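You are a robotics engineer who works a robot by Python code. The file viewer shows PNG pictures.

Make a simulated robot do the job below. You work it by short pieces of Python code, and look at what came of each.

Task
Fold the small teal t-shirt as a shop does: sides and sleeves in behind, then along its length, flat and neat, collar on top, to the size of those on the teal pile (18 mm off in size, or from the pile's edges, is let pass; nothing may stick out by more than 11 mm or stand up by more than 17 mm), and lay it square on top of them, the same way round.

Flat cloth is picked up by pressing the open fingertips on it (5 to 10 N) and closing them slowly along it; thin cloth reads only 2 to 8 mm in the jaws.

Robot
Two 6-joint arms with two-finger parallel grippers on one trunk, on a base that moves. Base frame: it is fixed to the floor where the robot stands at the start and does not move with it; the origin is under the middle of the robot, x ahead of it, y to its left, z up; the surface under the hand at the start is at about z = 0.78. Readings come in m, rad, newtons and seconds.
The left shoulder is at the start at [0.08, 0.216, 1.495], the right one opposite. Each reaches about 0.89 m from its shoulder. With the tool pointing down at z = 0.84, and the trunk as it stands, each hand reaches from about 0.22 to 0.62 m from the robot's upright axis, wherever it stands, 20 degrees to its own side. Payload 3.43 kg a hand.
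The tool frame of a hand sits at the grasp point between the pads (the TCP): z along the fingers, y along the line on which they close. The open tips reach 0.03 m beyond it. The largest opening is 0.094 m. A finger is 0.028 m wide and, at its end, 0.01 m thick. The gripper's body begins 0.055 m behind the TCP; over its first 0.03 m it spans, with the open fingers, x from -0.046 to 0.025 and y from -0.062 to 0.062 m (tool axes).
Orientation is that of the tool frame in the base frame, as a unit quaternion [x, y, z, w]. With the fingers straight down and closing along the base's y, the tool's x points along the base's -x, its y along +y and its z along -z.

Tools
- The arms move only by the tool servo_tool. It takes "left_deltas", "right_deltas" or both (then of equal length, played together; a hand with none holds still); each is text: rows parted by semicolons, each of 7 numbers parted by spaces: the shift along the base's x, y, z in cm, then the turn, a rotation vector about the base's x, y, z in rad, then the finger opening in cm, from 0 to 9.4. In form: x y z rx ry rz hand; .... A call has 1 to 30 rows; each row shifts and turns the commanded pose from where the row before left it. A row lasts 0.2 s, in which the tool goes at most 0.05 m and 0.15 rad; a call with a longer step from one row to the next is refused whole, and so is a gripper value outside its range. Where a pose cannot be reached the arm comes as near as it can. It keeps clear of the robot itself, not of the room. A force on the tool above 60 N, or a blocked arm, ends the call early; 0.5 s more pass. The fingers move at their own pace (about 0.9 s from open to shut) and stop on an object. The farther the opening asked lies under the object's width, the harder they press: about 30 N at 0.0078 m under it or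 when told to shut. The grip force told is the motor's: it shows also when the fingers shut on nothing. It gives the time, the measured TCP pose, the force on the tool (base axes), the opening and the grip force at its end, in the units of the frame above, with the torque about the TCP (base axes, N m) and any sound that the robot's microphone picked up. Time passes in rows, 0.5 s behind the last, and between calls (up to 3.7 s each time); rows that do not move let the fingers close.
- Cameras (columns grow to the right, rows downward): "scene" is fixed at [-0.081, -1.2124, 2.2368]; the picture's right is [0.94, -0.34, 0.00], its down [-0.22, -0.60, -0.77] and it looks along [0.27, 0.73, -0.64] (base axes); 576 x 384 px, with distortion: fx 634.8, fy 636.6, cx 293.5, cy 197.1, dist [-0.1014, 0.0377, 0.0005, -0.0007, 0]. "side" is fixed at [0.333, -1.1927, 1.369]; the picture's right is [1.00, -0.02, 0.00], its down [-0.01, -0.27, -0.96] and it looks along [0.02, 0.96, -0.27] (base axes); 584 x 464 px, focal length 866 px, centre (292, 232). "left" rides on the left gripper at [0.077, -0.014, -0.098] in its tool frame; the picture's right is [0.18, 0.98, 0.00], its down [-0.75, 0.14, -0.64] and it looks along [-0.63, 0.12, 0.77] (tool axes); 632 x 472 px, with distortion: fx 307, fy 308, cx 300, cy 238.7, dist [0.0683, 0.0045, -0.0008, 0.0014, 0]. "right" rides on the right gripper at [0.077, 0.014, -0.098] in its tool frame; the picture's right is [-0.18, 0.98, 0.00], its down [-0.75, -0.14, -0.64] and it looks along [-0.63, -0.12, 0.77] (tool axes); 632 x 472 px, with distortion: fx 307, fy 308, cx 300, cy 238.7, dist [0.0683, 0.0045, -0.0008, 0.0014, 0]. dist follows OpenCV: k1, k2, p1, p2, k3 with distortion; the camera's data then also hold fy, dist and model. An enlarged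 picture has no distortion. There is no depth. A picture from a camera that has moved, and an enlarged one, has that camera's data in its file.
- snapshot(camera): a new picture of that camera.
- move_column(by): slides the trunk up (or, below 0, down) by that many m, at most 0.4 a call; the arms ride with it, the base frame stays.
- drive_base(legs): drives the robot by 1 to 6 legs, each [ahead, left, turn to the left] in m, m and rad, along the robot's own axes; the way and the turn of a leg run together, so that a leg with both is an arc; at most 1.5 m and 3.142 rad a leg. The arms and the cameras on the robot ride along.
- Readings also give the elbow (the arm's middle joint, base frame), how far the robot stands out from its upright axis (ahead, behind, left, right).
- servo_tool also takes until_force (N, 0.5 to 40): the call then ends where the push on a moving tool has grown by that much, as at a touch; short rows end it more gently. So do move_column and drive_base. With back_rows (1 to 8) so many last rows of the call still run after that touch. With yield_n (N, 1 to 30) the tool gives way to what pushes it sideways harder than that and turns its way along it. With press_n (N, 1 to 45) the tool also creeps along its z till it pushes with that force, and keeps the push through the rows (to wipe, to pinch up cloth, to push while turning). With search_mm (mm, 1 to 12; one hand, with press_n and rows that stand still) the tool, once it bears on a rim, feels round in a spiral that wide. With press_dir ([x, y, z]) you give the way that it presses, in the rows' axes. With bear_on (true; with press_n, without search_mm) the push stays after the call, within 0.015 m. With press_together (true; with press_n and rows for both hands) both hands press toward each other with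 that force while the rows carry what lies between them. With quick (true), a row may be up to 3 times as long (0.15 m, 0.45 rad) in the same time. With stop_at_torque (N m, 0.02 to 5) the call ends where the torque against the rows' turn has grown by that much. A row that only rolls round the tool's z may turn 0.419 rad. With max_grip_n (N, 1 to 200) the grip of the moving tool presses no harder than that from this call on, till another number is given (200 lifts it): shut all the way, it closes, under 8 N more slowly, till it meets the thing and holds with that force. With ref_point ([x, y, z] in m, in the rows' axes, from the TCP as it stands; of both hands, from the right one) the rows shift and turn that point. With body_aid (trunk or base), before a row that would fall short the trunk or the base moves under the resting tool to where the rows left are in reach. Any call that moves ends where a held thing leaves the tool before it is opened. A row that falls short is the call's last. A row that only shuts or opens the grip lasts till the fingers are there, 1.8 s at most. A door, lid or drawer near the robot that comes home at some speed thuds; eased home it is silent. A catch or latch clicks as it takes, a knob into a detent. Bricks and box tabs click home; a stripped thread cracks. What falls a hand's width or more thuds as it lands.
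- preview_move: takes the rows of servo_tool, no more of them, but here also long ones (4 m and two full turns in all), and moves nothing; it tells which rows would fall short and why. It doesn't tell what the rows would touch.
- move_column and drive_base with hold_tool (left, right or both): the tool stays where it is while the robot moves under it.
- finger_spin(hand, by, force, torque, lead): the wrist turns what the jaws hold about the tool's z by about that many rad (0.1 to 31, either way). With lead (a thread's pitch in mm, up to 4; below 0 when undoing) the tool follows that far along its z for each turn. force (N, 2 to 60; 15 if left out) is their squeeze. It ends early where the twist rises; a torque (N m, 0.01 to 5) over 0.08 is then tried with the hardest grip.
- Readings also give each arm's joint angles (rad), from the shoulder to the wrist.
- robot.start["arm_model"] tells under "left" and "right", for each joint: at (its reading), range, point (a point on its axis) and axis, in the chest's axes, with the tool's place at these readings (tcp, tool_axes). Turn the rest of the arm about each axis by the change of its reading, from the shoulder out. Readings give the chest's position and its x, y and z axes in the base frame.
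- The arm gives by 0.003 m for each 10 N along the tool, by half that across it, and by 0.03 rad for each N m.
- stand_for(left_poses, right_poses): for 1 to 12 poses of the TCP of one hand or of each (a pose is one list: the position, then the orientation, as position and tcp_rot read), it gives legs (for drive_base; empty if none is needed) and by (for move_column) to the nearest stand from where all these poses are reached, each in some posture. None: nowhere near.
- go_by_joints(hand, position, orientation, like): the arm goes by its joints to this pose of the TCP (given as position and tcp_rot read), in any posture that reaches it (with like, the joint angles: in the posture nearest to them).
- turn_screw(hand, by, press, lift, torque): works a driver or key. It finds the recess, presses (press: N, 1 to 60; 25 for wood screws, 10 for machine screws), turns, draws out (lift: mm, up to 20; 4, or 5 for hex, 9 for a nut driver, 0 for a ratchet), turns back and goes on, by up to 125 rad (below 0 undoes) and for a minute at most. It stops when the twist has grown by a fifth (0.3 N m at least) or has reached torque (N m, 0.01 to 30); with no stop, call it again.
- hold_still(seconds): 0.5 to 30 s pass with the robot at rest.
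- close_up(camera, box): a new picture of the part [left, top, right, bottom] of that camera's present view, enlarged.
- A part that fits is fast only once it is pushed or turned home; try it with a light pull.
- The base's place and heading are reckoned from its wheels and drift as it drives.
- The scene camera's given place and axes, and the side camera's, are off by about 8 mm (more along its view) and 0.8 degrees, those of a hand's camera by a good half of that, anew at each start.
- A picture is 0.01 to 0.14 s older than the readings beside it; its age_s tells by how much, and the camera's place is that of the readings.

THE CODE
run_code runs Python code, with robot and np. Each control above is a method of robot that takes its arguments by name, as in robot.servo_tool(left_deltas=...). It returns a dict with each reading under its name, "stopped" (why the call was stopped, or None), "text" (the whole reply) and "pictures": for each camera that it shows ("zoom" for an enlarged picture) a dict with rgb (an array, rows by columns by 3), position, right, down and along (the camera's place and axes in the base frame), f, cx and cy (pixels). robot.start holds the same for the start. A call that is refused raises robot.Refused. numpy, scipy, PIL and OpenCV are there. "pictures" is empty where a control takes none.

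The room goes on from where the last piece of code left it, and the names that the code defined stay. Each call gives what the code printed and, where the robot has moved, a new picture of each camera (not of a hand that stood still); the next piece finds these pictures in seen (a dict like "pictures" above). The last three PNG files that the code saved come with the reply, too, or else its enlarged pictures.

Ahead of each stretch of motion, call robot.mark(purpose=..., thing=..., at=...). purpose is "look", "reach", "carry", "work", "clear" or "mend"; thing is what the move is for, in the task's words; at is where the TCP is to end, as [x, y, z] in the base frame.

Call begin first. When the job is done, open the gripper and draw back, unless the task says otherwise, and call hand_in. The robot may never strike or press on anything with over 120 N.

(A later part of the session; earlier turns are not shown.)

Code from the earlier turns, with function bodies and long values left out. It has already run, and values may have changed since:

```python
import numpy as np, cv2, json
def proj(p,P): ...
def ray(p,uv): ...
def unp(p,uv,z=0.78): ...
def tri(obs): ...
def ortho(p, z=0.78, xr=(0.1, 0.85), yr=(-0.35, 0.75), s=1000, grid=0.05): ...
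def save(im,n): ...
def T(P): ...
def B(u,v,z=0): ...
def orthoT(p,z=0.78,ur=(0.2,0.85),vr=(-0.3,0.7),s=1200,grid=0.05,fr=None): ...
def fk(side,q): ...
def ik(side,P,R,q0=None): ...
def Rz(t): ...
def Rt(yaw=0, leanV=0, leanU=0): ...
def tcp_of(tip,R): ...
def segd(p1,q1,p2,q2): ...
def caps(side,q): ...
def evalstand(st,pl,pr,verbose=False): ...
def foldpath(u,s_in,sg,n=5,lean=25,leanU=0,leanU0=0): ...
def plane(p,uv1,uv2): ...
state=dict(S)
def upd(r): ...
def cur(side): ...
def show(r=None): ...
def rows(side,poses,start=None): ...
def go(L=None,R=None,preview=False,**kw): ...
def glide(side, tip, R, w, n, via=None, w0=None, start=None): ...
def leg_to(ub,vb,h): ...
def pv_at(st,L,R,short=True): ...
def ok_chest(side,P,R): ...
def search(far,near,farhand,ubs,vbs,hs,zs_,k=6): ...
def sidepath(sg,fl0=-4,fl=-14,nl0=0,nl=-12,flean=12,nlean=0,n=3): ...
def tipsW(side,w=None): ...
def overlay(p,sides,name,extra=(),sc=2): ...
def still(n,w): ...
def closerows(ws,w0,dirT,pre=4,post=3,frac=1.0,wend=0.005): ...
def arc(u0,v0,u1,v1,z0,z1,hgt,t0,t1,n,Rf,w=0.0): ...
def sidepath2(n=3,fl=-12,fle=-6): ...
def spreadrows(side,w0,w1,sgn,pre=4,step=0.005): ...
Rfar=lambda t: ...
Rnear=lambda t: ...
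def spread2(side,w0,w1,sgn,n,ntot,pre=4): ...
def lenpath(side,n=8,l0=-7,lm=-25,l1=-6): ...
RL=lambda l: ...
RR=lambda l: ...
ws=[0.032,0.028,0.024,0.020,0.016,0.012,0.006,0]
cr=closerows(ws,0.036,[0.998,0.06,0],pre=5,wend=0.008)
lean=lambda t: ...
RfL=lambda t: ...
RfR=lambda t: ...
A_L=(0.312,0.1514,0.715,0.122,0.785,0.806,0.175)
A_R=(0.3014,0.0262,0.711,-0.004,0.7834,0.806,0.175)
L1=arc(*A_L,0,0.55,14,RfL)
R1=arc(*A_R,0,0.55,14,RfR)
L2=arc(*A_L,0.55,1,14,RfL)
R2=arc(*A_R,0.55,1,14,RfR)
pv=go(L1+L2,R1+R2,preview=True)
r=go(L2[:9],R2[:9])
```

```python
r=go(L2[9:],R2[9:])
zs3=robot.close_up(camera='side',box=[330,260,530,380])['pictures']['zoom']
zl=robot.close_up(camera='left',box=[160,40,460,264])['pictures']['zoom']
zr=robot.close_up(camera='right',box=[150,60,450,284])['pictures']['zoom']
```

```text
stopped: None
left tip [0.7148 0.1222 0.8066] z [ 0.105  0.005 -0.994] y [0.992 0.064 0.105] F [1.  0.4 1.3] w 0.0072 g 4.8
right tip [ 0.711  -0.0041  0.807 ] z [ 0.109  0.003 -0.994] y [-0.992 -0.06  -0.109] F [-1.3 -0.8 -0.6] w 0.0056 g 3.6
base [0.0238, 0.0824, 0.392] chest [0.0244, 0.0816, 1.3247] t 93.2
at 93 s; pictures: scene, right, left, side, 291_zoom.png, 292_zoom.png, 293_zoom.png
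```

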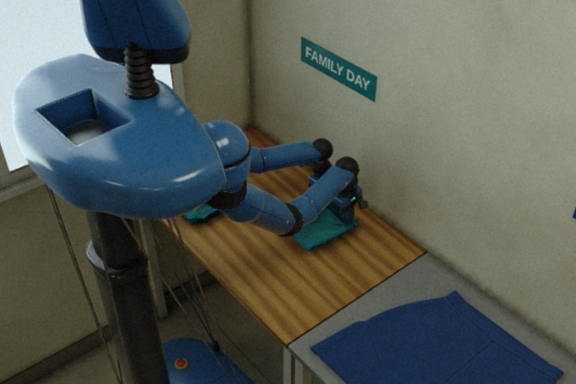

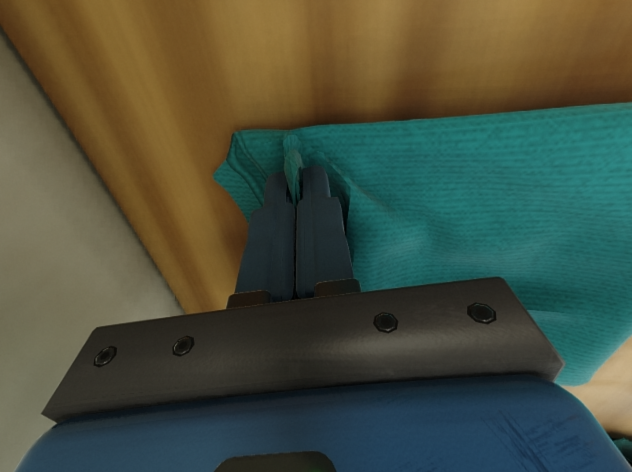

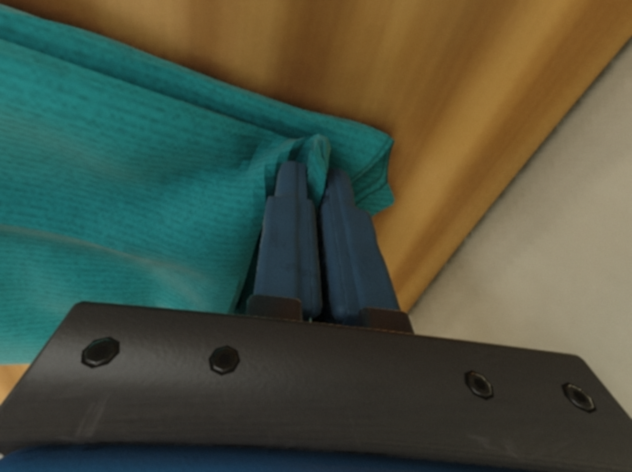

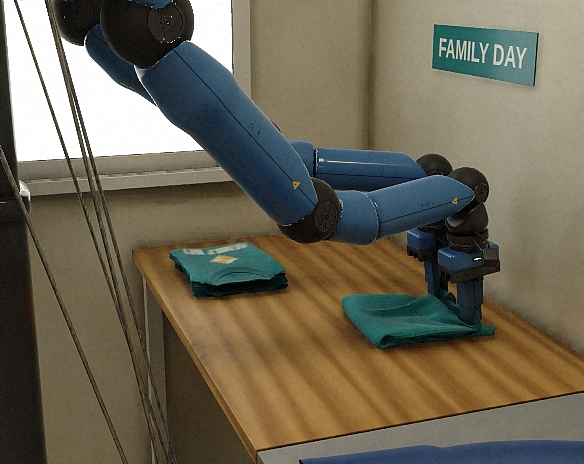

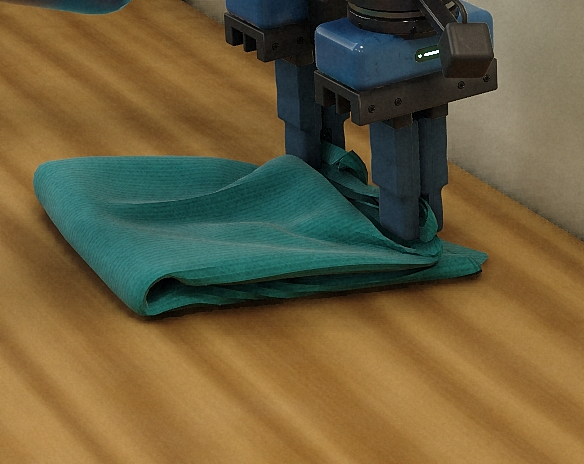

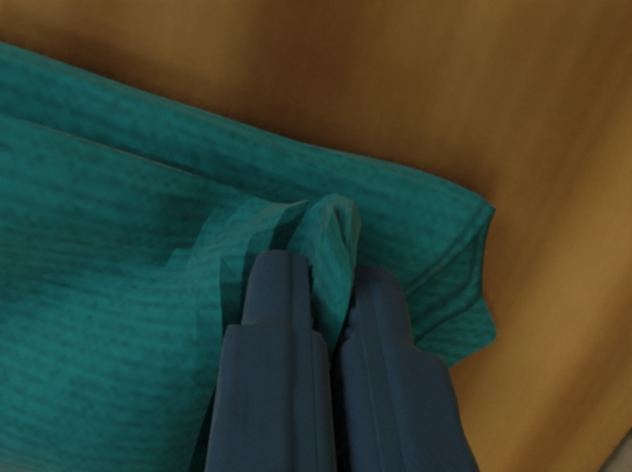

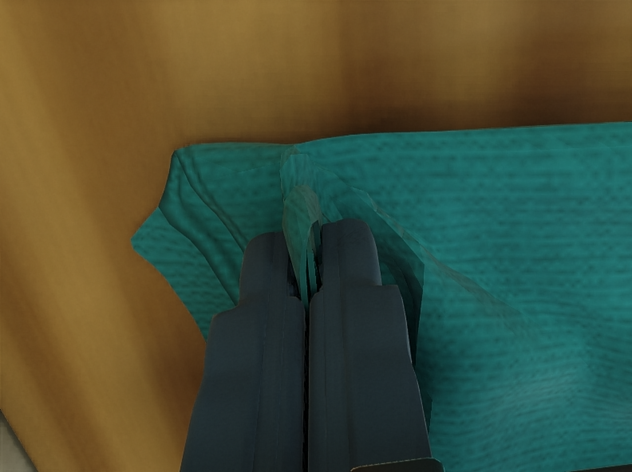

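```python
P12=dict(seen)
zq=robot.close_up(camera='side',box=[400,275,500,345])['pictures']['zoom']
zsc=robot.close_up(camera='scene',box=[280,180,376,260])['pictures']['zoom']
im=np.hstack([orthoT(P12['left'],z=0.797,ur=(0.46,0.82),vr=(-0.08,0.22),s=1800,grid=0.02),orthoT(P12['right'],z=0.797,ur=(0.46,0.82),vr=(-0.08,0.22),s=1800,grid=0.02),orthoT(zs3,z=0.79,ur=(0.46,0.82),vr=(-0.08,0.22),s=1800,grid=0.02)])
save(im,'o1.png'); save(zq['rgb'],'o2.png'); save(zsc['rgb'],'o3.png')
```

```text
at 93 s; pictures: o1.png, o2.png, o3.png
```

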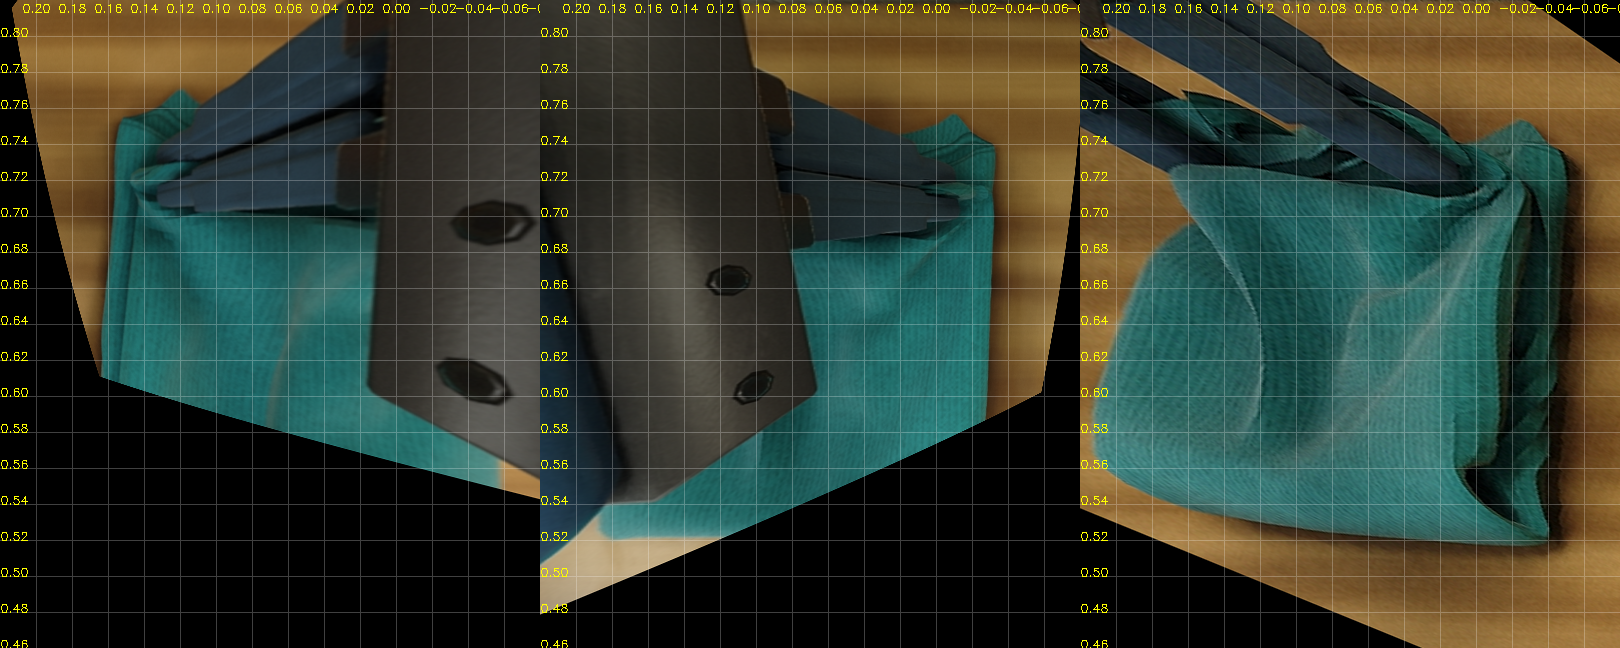

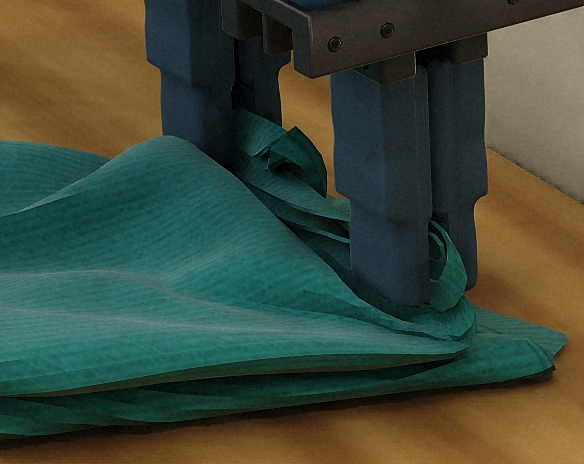

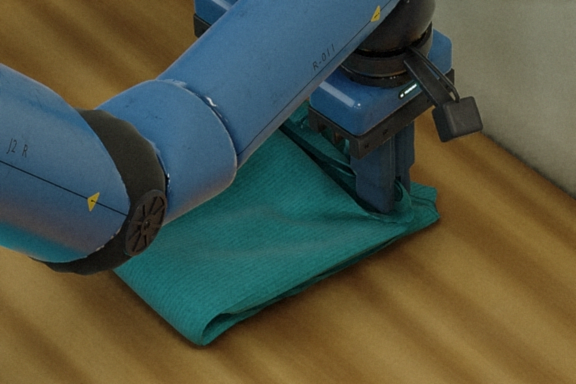

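```python
robot.mark(purpose='clear',thing='hem of the teal t-shirt',at=list(B(0.71,0.122,0.88)))
Lp=glide('left',[0.729,0.123,0.809],RL(-6),0.034,4)
Rp=glide('right',[0.725,-0.003,0.809],RR(-6),0.034,4)
Lp+=glide('left',[0.712,0.122,0.855],RL(-9),0.03,6,start=Lp[-1][:2],w0=0.034,via=[[0.735,0.123,0.85]])
Rp+=glide('right',[0.708,-0.004,0.855],RR(-9),0.03,6,start=Rp[-1][:2],w0=0.034,via=[[0.731,-0.003,0.85]])
pv=go(Lp,Rp,preview=True)
if 'every row' in pv['text']:
    r=go(Lp,Rp)
    zq=robot.close_up(camera='side',box=[335,265,505,365])['pictures']['zoom']
    zl=robot.close_up(camera='left',box=[130,20,460,266])['pictures']['zoom']
    zr=robot.close_up(camera='right',box=[150,40,480,286])['pictures']['zoom']
```

```text
every row is in reach
stopped: None
left tip [0.7123 0.1217 0.8543] z [ 0.152  0.011 -0.988] y [0.987 0.053 0.153] F [1.3 0.4 2.2] w 0.0312 g 0.0
right tip [ 0.7085 -0.0039  0.8548] z [ 0.155  0.008 -0.988] y [-0.986 -0.06  -0.155] F [-2.3 -1.  -1.3] w 0.0312 g 0.0
base [0.0238, 0.0824, 0.392] chest [0.0247, 0.0817, 1.3247] t 96.1
at 96 s; pictures: scene, right, left, side, 299_zoom.png, 300_zoom.png, 301_zoom.png
```

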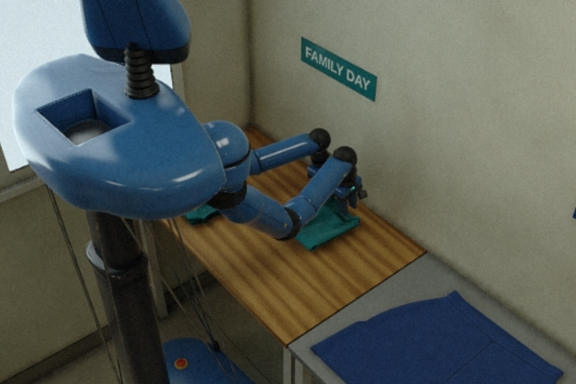

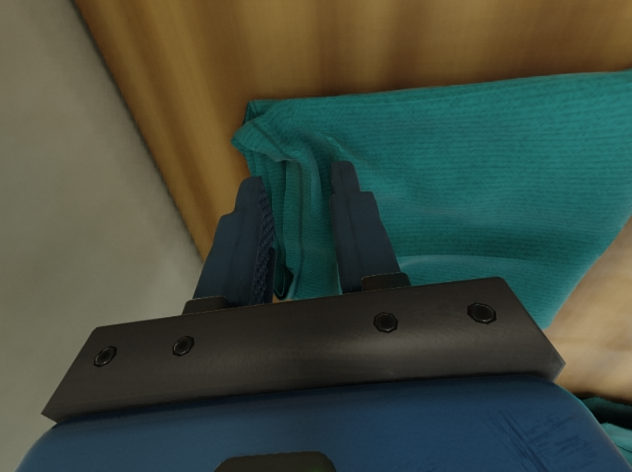

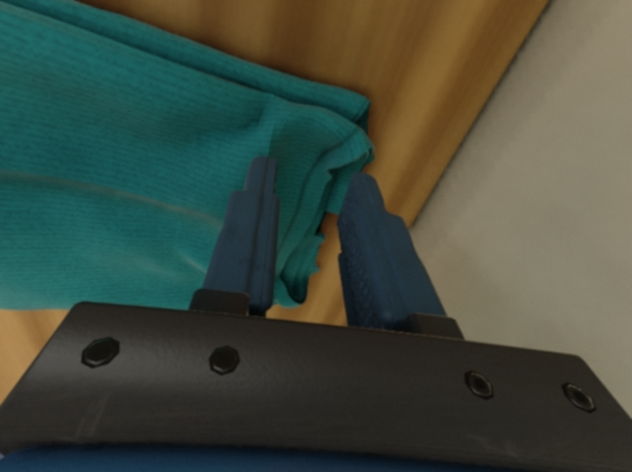

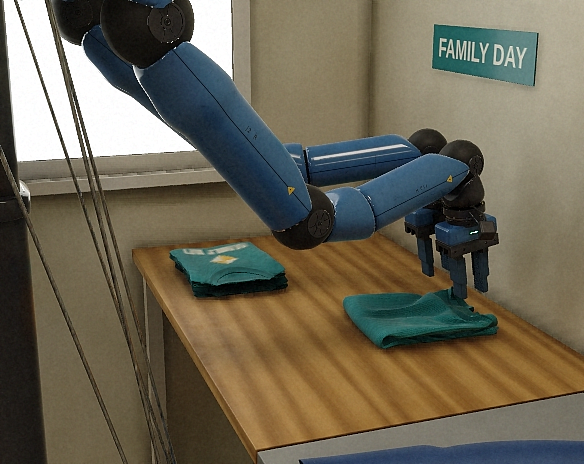

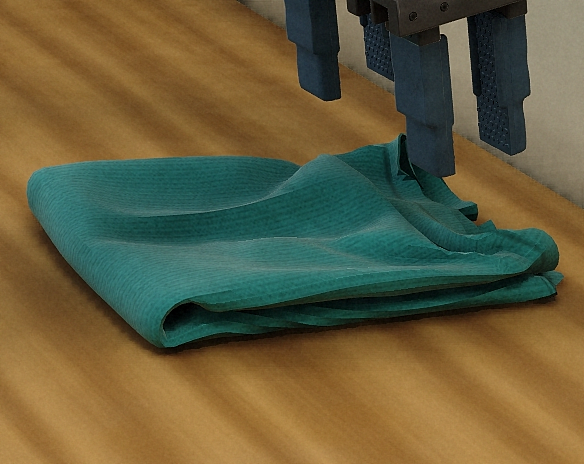

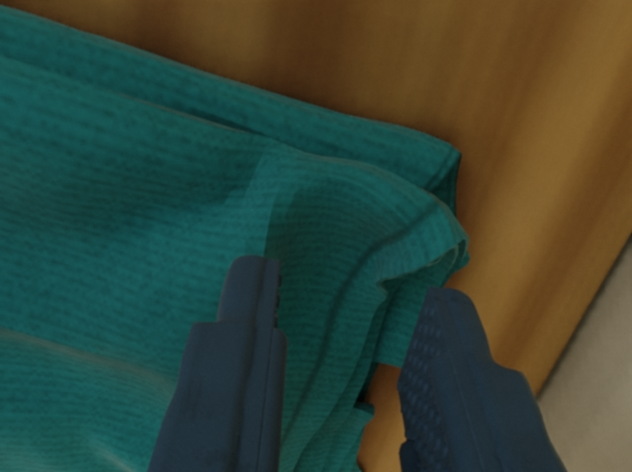

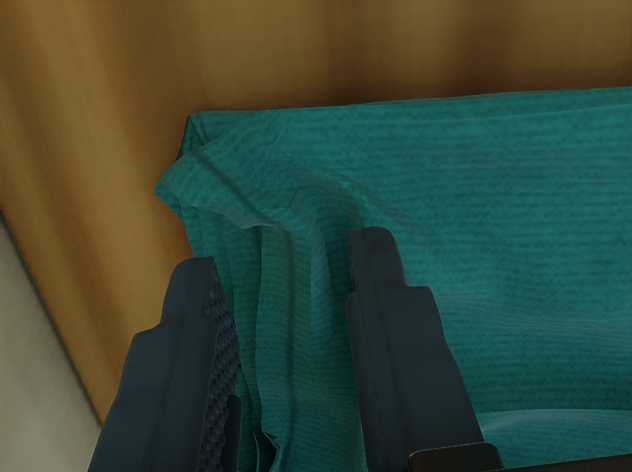

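```python
P13=dict(seen)
zq2=robot.close_up(camera='side',box=[410,275,508,345])['pictures']['zoom']
zsc=robot.close_up(camera='scene',box=[280,180,376,260])['pictures']['zoom']
def tt(n,obs):
    X,e=tri(obs); print(n,T(X),np.round(e,4))
tt('hem R corner',[(zr,(157,192)),(zq,(558,262))])
tt('hem R corner b',[(P13['right'],(232,141)),(P13['left'],(318,270))])
tt('hem L corner',[(zl,(467,240)),(zq,(403,134))])
im=np.hstack([orthoT(P13['left'],z=0.803,ur=(0.46,0.82),vr=(-0.08,0.22),s=1800,grid=0.02),orthoT(P13['right'],z=0.803,ur=(0.46,0.82),vr=(-0.08,0.22),s=1800,grid=0.02)])
save(im,'o1.png'); save(zq2['rgb'],'o2.png'); save(zsc['rgb'],'o3.png')
```

```text
hem R corner [ 0.7684 -0.0028  0.786 ] [0.0017 0.0017]
hem R corner b [ 0.7704 -0.0012  0.7827] [0.0022 0.0022]
hem L corner [0.759  0.1348 0.8133] [0.0027 0.0027]
at 96 s; pictures: o1.png, o2.png, o3.png
```

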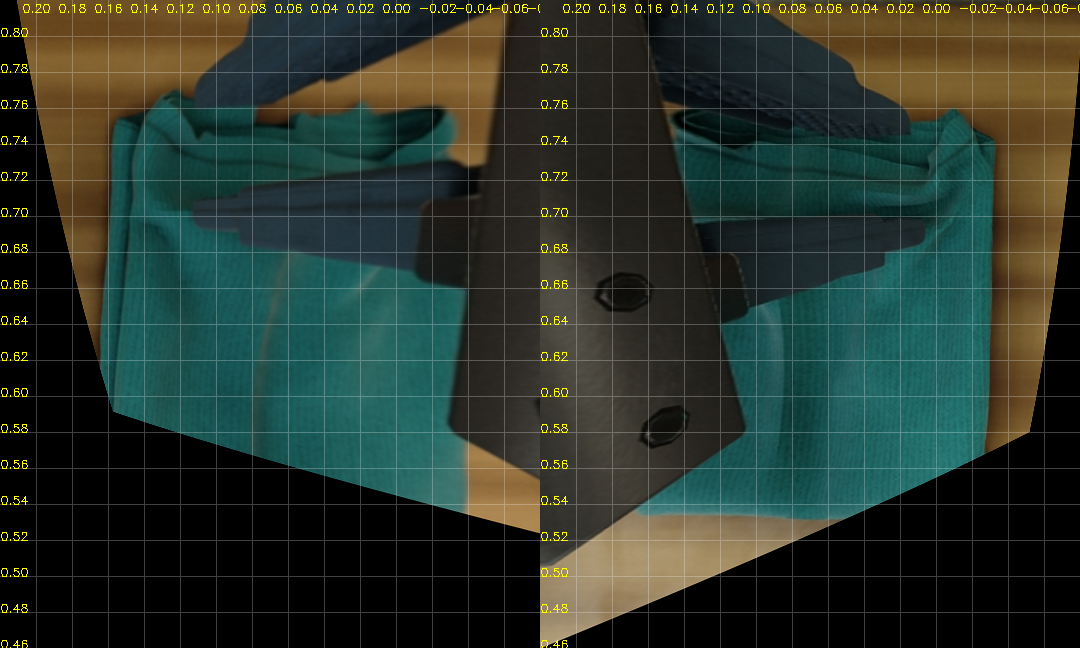

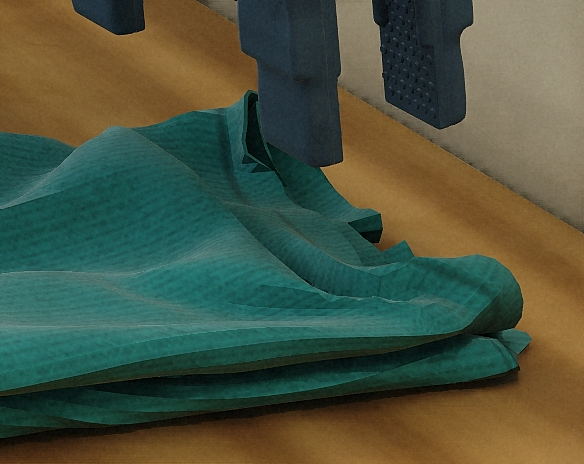

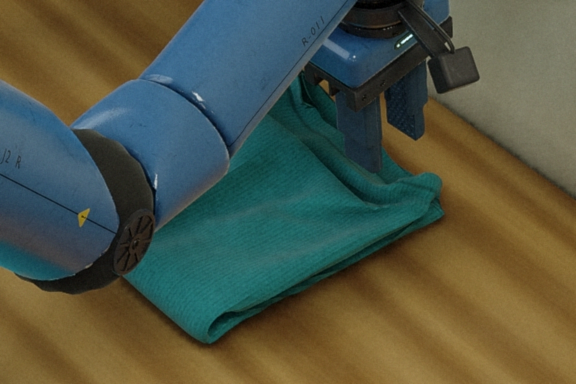

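```python
robot.mark(purpose='work',thing='ridge in the folded teal t-shirt',at=list(B(0.665,0.087,0.823)))
Lp=glide('left',[0.665,0.077,0.832],RL(0),0.02,6,via=[[0.68,0.09,0.855]])
Rp=glide('right',[0.70,-0.05,0.84],RR(-4),0.012,6,via=[[0.70,-0.045,0.855]])
Lp+=glide('left',[0.665,0.087,0.798],RL(0),0.02,5,start=Lp[-1][:2],w0=0.02); Rp+=[Rp[-1]]*5
pv=go(Lp,Rp,preview=True)
if 'every row' in pv['text']:
    r=go(Lp,Rp)
    rws='; '.join(['0 0 0 0 0 0 2']*4+['0 0 0 0 0 0 %.1f'%w for w in np.linspace(2,9,9)[1:]])
    r=upd(robot.servo_tool(left_deltas=rws,press_n=7)); show(r)
    zq=robot.close_up(camera='side',box=[335,265,505,365])['pictures']['zoom']
```

```text
every row is in reach
stopped: None
left tip [0.6648 0.0872 0.7986] z [-0.001  0.002 -1.   ] y [ 0.998  0.062 -0.001] F [-0.7 -0.5  1.4] w 0.0192 g 0.0
right tip [ 0.6996 -0.0506  0.8402] z [ 0.068  0.007 -0.998] y [-0.996 -0.059 -0.068] F [-2.  -1.1 -0.9] w 0.0112 g 0.1
base [0.0238, 0.0824, 0.392] chest [0.0247, 0.0817, 1.3247] t 99.0
stopped: None
left tip [0.6655 0.0868 0.7907] z [ 0.006 -0.001 -1.   ] y [0.998 0.062 0.006] F [ 0.6 -0.   7. ] w 0.0892 g 0.1
right tip [ 0.6993 -0.0508  0.8404] z [ 0.069  0.005 -0.998] y [-0.996 -0.059 -0.069] F [-1.9 -1.2 -0.8] w 0.0112 g 0.0
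base [0.0239, 0.0824, 0.392] chest [0.0243, 0.0815, 1.3247] t 101.8
at 102 s; pictures: scene, right, left, side, 308_zoom.png
```

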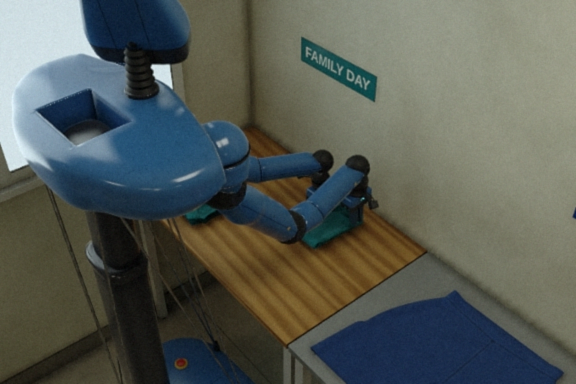

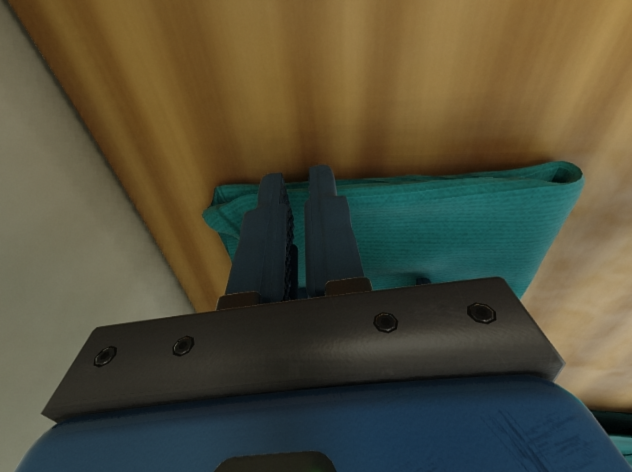

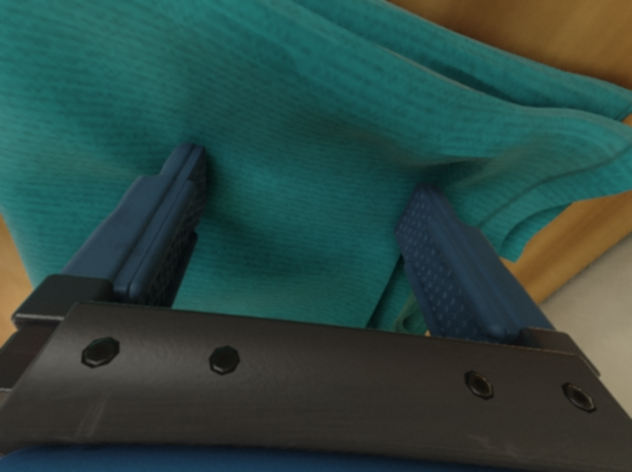

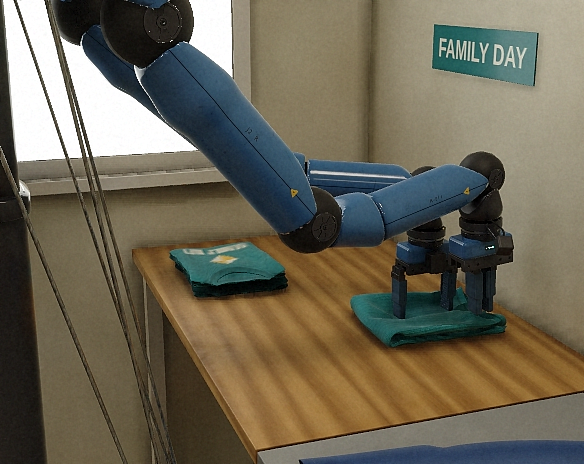

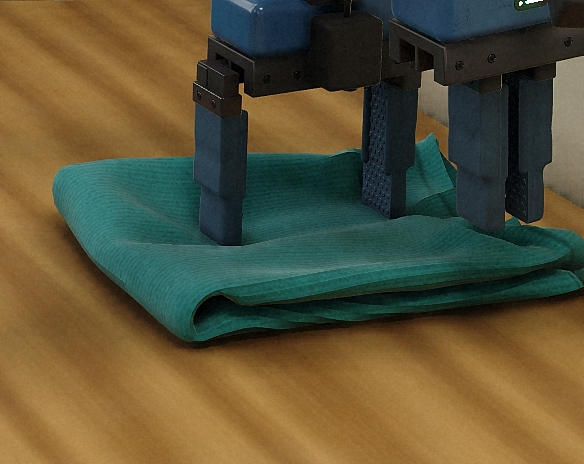

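```python
robot.mark(purpose='work',thing='hem corners of the folded teal t-shirt',at=list(B(0.70,0.135,0.826)))
Lp=glide('left',[0.700,0.137,0.838],RL(-4),0.05,5,via=[[0.666,0.087,0.835]])
Lp+=glide('left',[0.700,0.137,0.835],RL(-4),0.012,3,start=Lp[-1][:2],w0=0.05)
Rp=glide('right',[0.698,-0.002,0.835],RR(-4),0.012,8,via=[[0.70,-0.05,0.84]])
pv=go(Lp,Rp,preview=True)
if 'every row' in pv['text']:
    r=go(Lp,Rp)
    zq=robot.close_up(camera='side',box=[345,265,515,365])['pictures']['zoom']
    pl=robot.snapshot(camera='left')['pictures']['left']; pr=robot.snapshot(camera='right')['pictures']['right']
    save(np.hstack([orthoT(pl,z=0.80,ur=(0.46,0.82),vr=(-0.08,0.22),s=1800,grid=0.02),orthoT(pr,z=0.80,ur=(0.46,0.82),vr=(-0.08,0.22),s=1800,grid=0.02)]),'o1.png'); save(zq['rgb'],'o2.png')
```

```text
every row is in reach
stopped: None
left tip [0.6995 0.1375 0.8321] z [ 0.067  0.011 -0.998] y [0.996 0.061 0.068] F [ 1.4  0.8 -1.2] w 0.0124 g 0.0
right tip [ 0.6982 -0.0016  0.8351] z [ 0.068  0.007 -0.998] y [-0.996 -0.059 -0.068] F [-0.8 -1.3 -0.7] w 0.0112 g 0.1
base [0.0238, 0.0824, 0.392] chest [0.0247, 0.082, 1.3247] t 104.1
at 104 s; pictures: scene, right, left, side, o1.png, o2.png
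```

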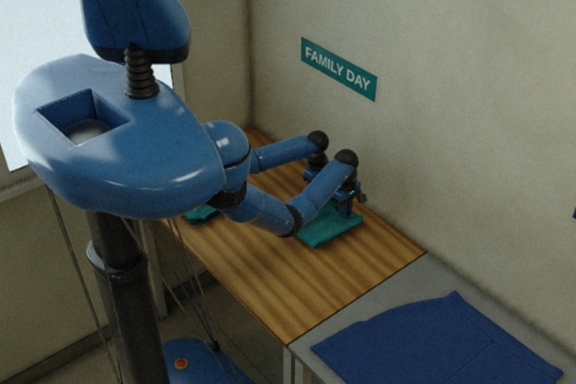

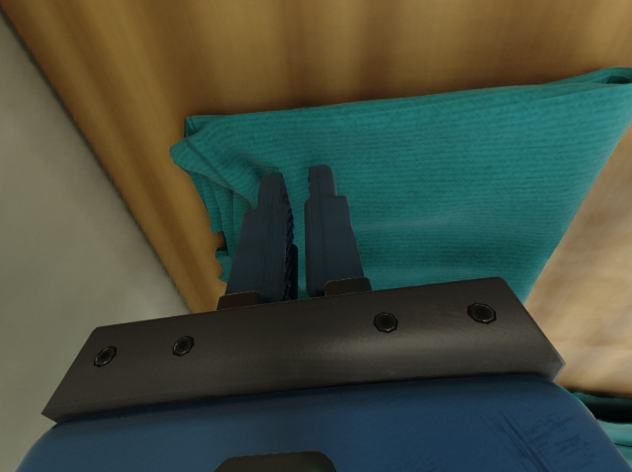

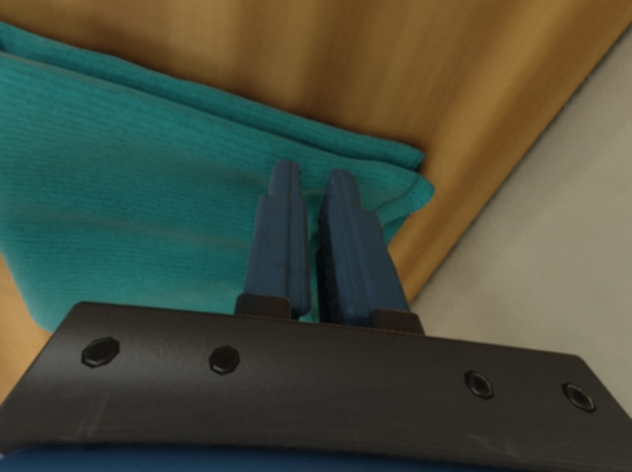

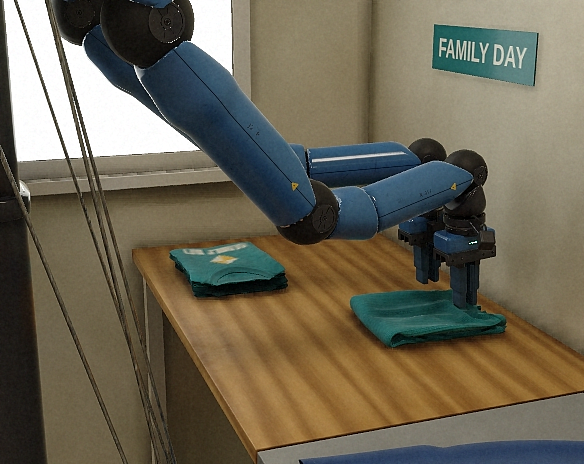

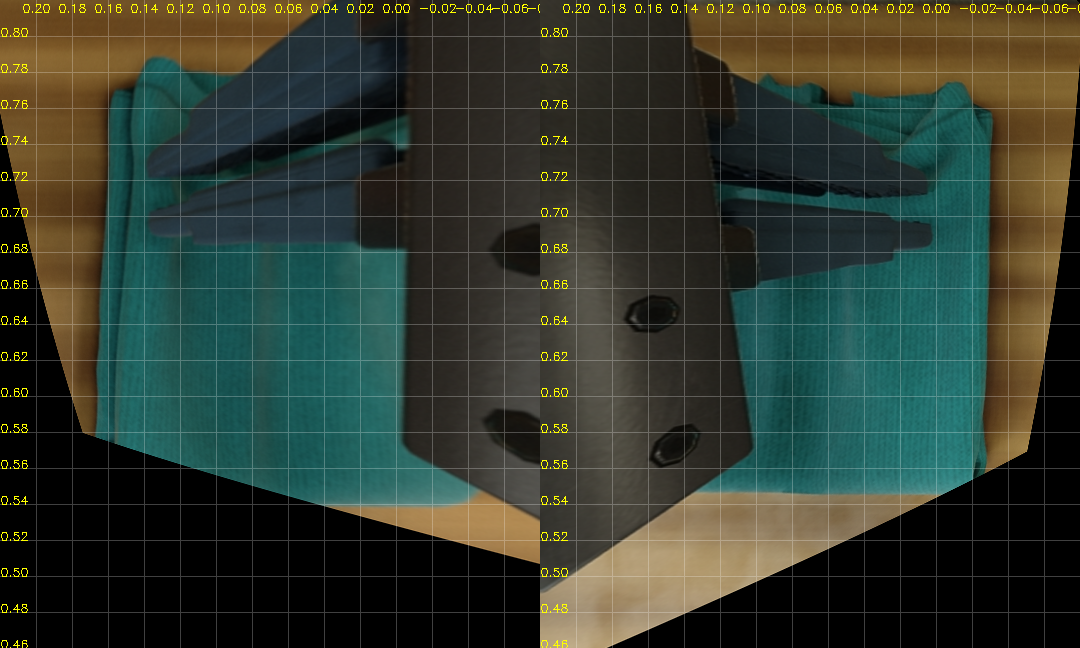

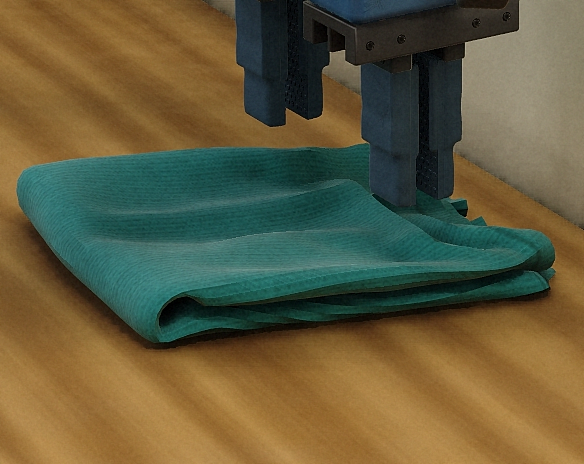

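```python
def pat(ul,vl,ur,vr,w,l,zhop,zlow=0.797,n=7,F=9,first=False):
    out=[]
    for side,u,v,Rf in(('left',ul,vl,RL),('right',ur,vr,RR)):
        p,R=cur(side); t=p+0.03*R[:,2]
        via=[[u,v,zhop]] if first else [[t[0],t[1],zhop+0.012],[u,v,zhop+0.012]]
        out.append(glide(side,[u,v,zlow],Rf(l),w,n,via=via))
        out[-1]=[(a_,b_,w if i>=2 or first else c_) if i>=2 or first else (a_,b_,state[side+'_grip_width']) for i,(a_,b_,c_) in enumerate(out[-1])]
    pv=go(*out,preview=True)
    if 'every row' not in pv['text']: return False
    go(*out)
    r=upd(robot.servo_tool(left_deltas=still(5,w),right_deltas=still(5,w),press_n=F)); show(r); return True
ok=pat(0.752,0.134,0.745,-0.010,0.012,-7,0.84,first=True)
if ok: ok=pat(0.680,0.146,0.676,-0.018,0.05,0,0.83,n=9)
zq=robot.close_up(camera='side',box=[345,265,515,365])['pictures']['zoom']
```

```text
left hand would fall short: row 6 (row 6: the arm is stretched; short by 0.012 m and 0.0 rad; the last pose is in reach with the trunk moved by -0.05 m; with body_aid the robot looks for a place from which the rows are in reach)
at 104 s; pictures: scene, side, 317_zoom.png
```

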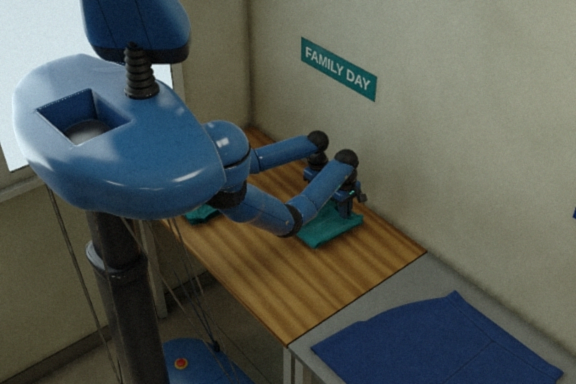

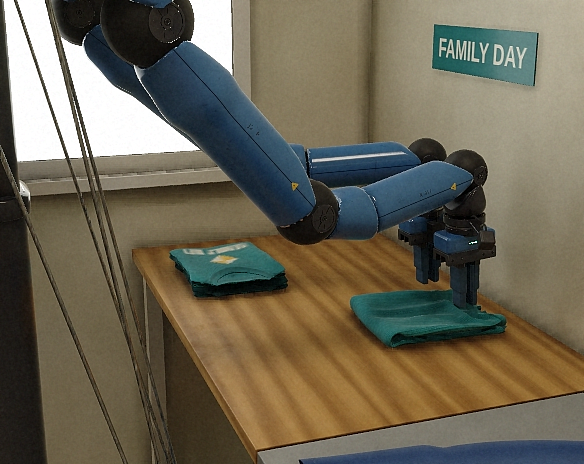

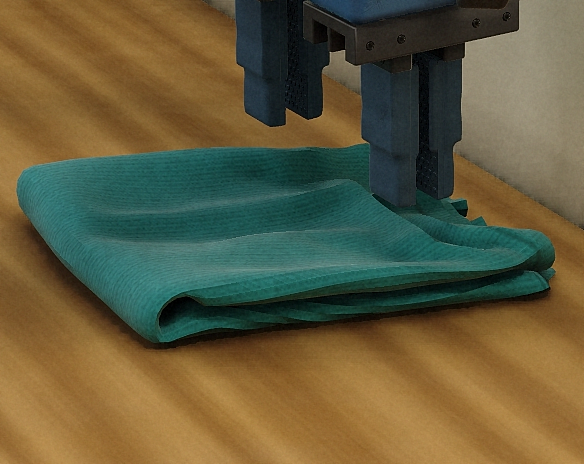

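```python
ok=pat(0.751,0.134,0.745,-0.010,0.006,-12,0.84,first=True)
if ok: ok=pat(0.680,0.146,0.676,-0.018,0.05,0,0.83,n=9)
zq=robot.close_up(camera='side',box=[345,265,515,365])['pictures']['zoom']
```

```text
every row is in reach
stopped: None
left tip [0.7505 0.1337 0.7973] z [ 0.206  0.01  -0.979] y [0.977 0.061 0.206] F [-0.5  1.2 -0.1] w 0.0 g 2.6
right tip [ 0.7443 -0.01    0.7971] z [ 0.21   0.011 -0.978] y [-0.976 -0.061 -0.21 ] F [-1.3 -1.5  0.6] w 0.0 g 2.0
base [0.0238, 0.0824, 0.392] chest [0.0248, 0.0817, 1.3247] t 106.2
stopped: None
left tip [0.7537 0.133  0.79  ] z [ 0.212  0.007 -0.977] y [0.975 0.061 0.212] F [0.3 1.2 6.7] w 0.0056 g 0.1
right tip [ 0.7462 -0.0097  0.7907] z [ 0.213  0.01  -0.977] y [-0.975 -0.058 -0.213] F [-1.9 -1.7  5.4] w 0.006 g 0.1
base [0.0238, 0.0824, 0.392] chest [0.0229, 0.081, 1.3248] t 107.7
every row is in reach
stopped: None
left tip [0.6788 0.1467 0.7939] z [-0.006  0.001 -1.   ] y [ 0.998  0.062 -0.006] F [1.3 0.5 0.8] w 0.05 g 0.0
right tip [ 0.6762 -0.0181  0.7947] z [-0.001  0.002 -1.   ] y [-0.998 -0.067  0.001] F [-0.7 -0.8 -0.2] w 0.0504 g 0.0
base [0.0238, 0.0824, 0.392] chest [0.0245, 0.0817, 1.3247] t 110.0
stopped: None
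left tip [0.6792 0.1462 0.7898] z [-0.003 -0.002 -1.   ] y [ 0.998  0.062 -0.003] F [1.8 2.  8.5] w 0.05 g 0.1
right tip [ 0.6763 -0.018   0.7893] z [ 0.     0.003 -1.   ] y [-0.998 -0.067 -0.001] F [-0.9 -1.4  8.8] w 0.05 g 0.1
base [0.0238, 0.0824, 0.392] chest [0.0226, 0.081, 1.3248] t 111.2
at 111 s; pictures: scene, right, left, side, 325_zoom.png
```

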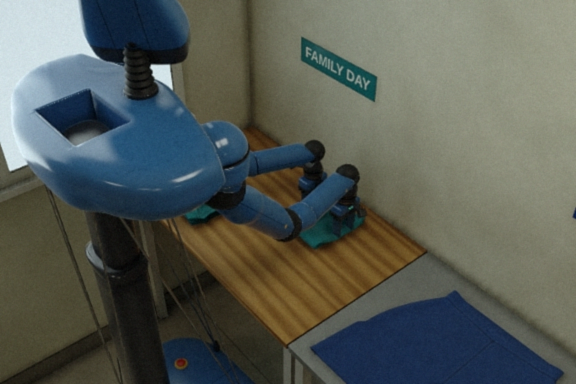

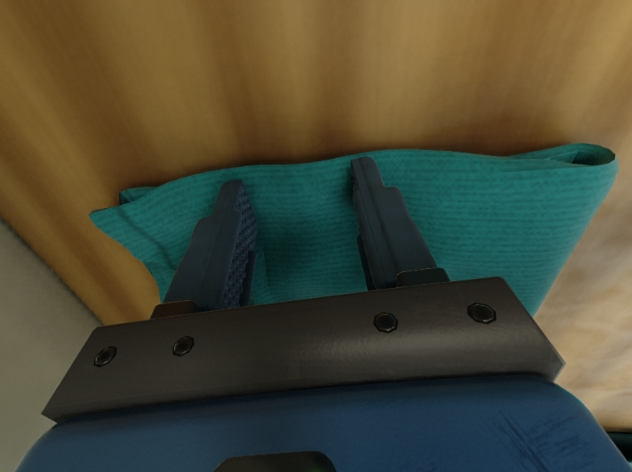

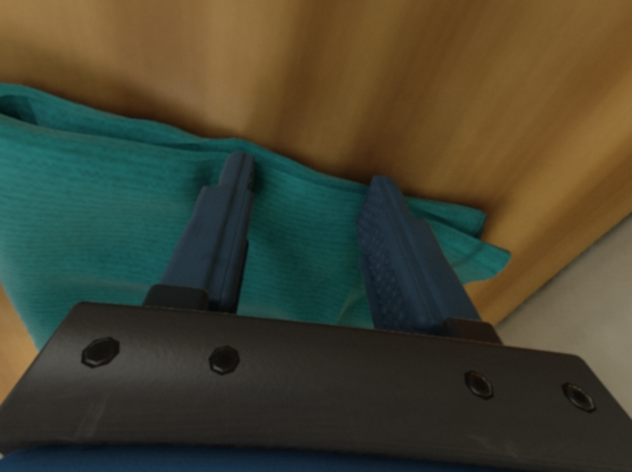

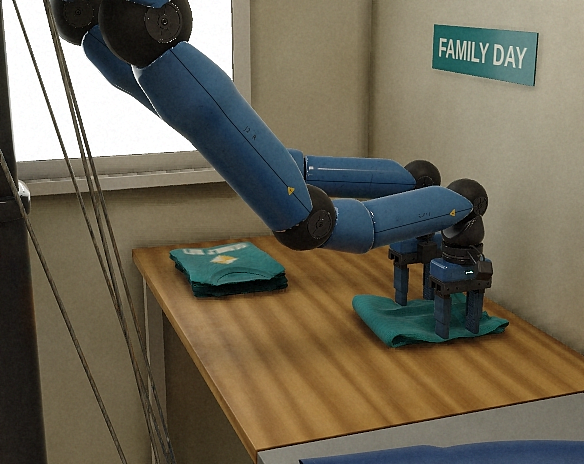

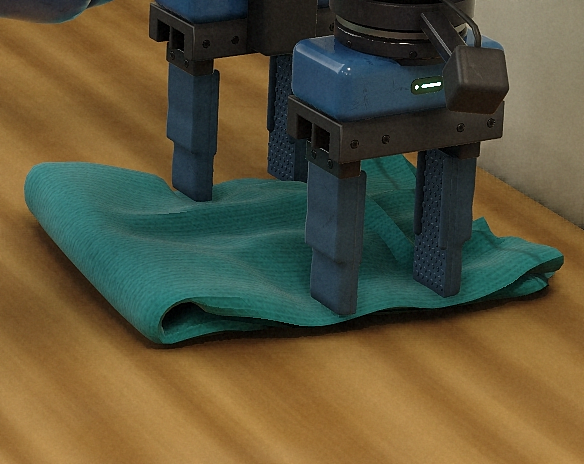

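```python
robot.mark(purpose='work',thing='side folds of the folded teal t-shirt',at=list(B(0.60,0.15,0.82)))
Lp=glide('left',[0.62,0.146,0.845],RL(0),0.05,7,via=[[0.679,0.146,0.845]])
Rp=glide('right',[0.615,-0.012,0.845],RR(0),0.05,7,via=[[0.676,-0.018,0.845]])
pv=go(Lp,Rp,preview=True)
if 'every row' in pv['text']:
    r=go(Lp,Rp)
    zq=robot.close_up(camera='side',box=[345,265,515,365])['pictures']['zoom']
    pl=robot.snapshot(camera='left')['pictures']['left']; pr=robot.snapshot(camera='right')['pictures']['right']
    save(np.hstack([orthoT(pl,z=0.795,ur=(0.46,0.82),vr=(-0.08,0.22),s=2200,grid=0.02),orthoT(pr,z=0.795,ur=(0.46,0.82),vr=(-0.08,0.22),s=2200,grid=0.02)]),'o1.png'); save(zq['rgb'],'o2.png')
```

```text
every row is in reach
stopped: None
left tip [0.6194 0.1469 0.8408] z [-0.004  0.002 -1.   ] y [ 0.998  0.062 -0.004] F [-0.6  0.3  0.7] w 0.05 g 0.1
right tip [ 0.6146 -0.012   0.8408] z [-0.004 -0.005 -1.   ] y [-0.998 -0.06   0.004] F [ 0.1 -0.4 -0.9] w 0.0504 g 0.1
base [0.0238, 0.0824, 0.392] chest [0.0245, 0.0817, 1.3247] t 113.1
at 113 s; pictures: scene, right, left, side, o1.png, o2.png
```

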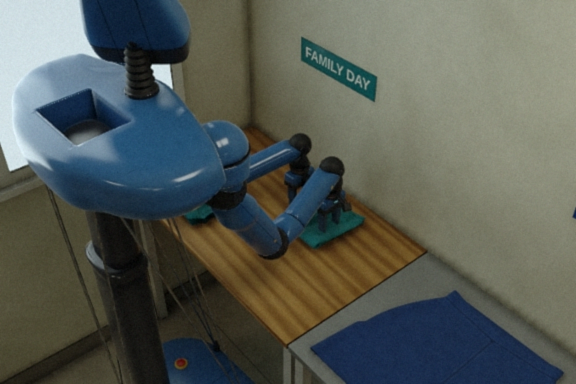

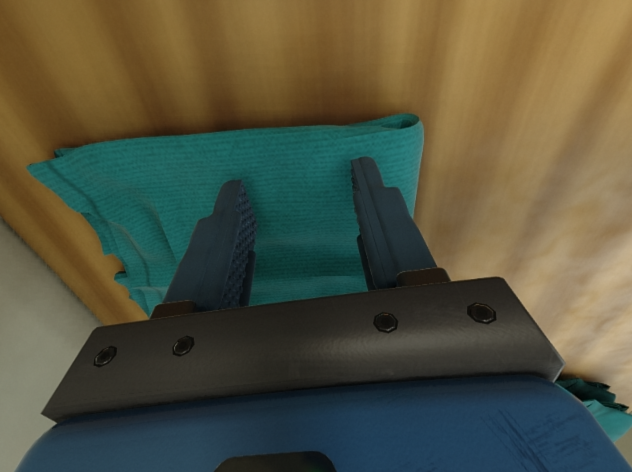

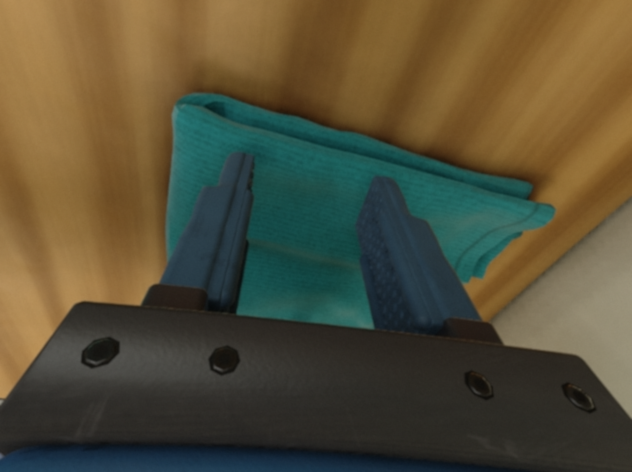

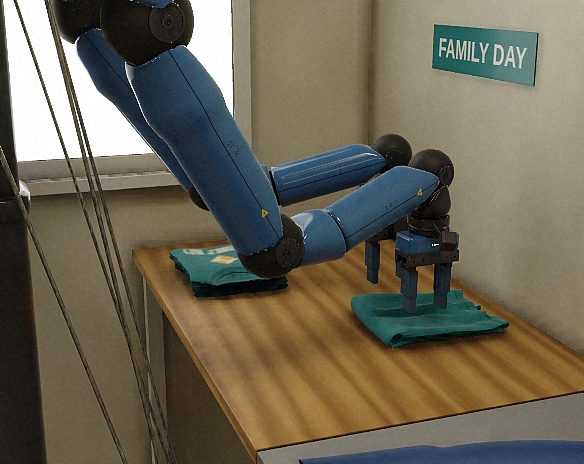

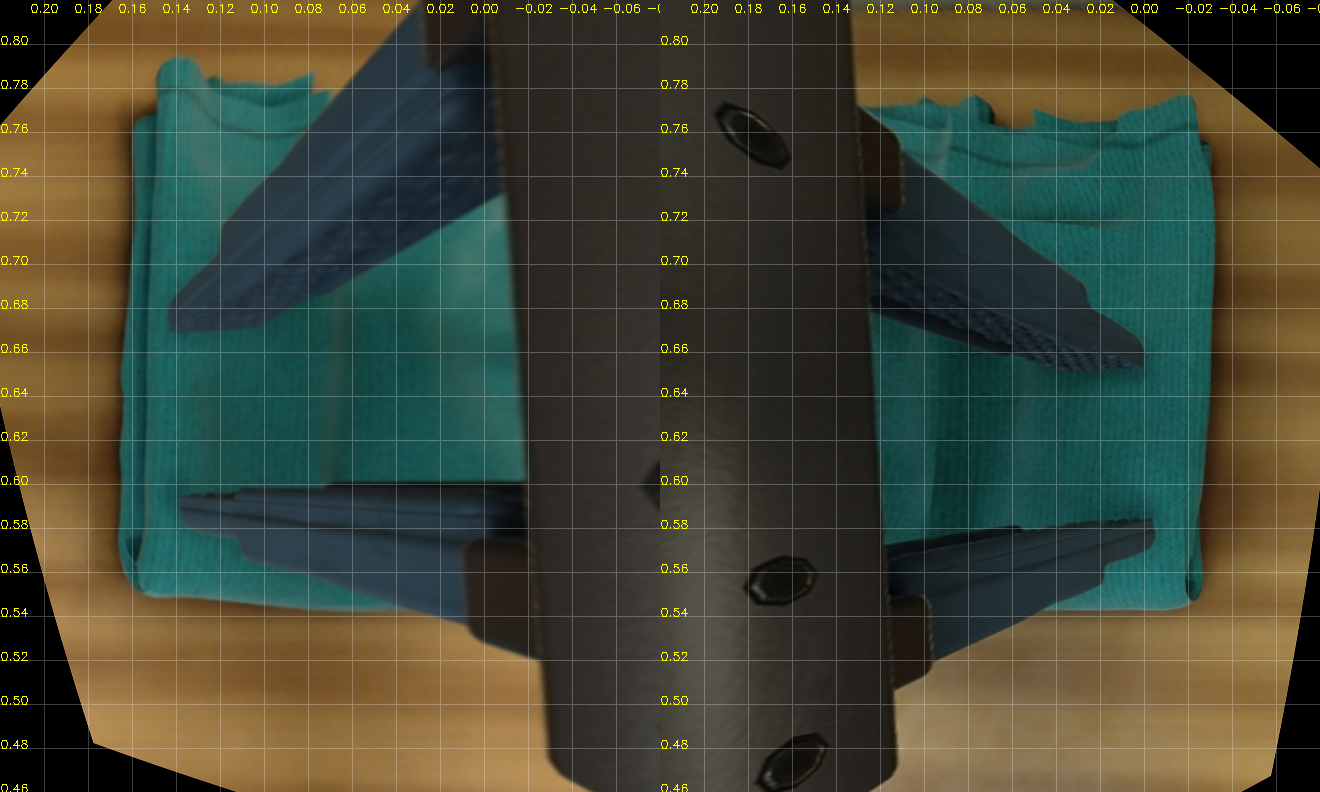

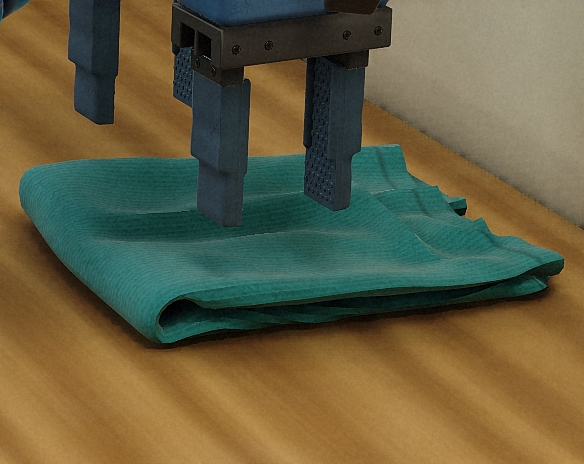

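```python
PY=92.0
def lay_pose(side,v,z,l,uc=0.391,yaw=PY,half=0.072):
    s=1 if side=='left' else -1; Rr=Rz(np.radians(yaw))
    tip=np.array([uc,v,z])+Rr@np.array([0,s*half,0]); R=Rr@Rt(-s*90,0,l)
    return tcp_of(tip,R),R
def laypath(side,l0=-18,l1=15):
    return [lay_pose(side,v,z,l) for v,z,l in((0.30,1.075,l0),(0.43,0.96,(l0+l1)/2),(0.555,0.835,l1))]
out=[]
for h in(40,50,60,70,80):
  for vb in(0.0,0.06,0.12,0.18,0.24):
    for ub in (0.0,0.04):
      for zc in(1.45,1.505):
        e=evalstand((ub,vb,h,zc),laypath('left'),laypath('right'))
        out.append((round(-float(e[0]),3),round(min(float(e[2]),float(e[1])*3),3),float(e[2]),float(e[1]),ub,vb,h,zc))
for o in sorted(out)[::-1][:10]: print(o)
```

```text
(-0.048, -0.08, -0.08, 0.033, 0.0, 0.06, 60, 1.45)
(-0.052, -0.08, -0.08, 0.035, 0.04, 0.12, 50, 1.505)
(-0.053, -0.08, -0.08, 0.039, 0.04, 0.0, 70, 1.45)
(-0.054, -0.08, -0.08, 0.038, 0.04, 0.06, 60, 1.45)
(-0.054, -0.08, -0.08, 0.024, 0.0, 0.18, 40, 1.505)
(-0.061, -0.08, -0.08, 0.029, 0.0, 0.12, 50, 1.505)
(-0.063, -0.08, -0.08, 0.038, 0.04, 0.06, 60, 1.505)
(-0.063, -0.08, -0.08, 0.036, 0.04, 0.06, 70, 1.505)
(-0.064, -0.08, -0.08, 0.039, 0.04, 0.06, 50, 1.45)
(-0.064, -0.08, -0.08, 0.03, 0.04, 0.18, 40, 1.505)
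at 113 s; pictures: none, as the robot has not moved
```

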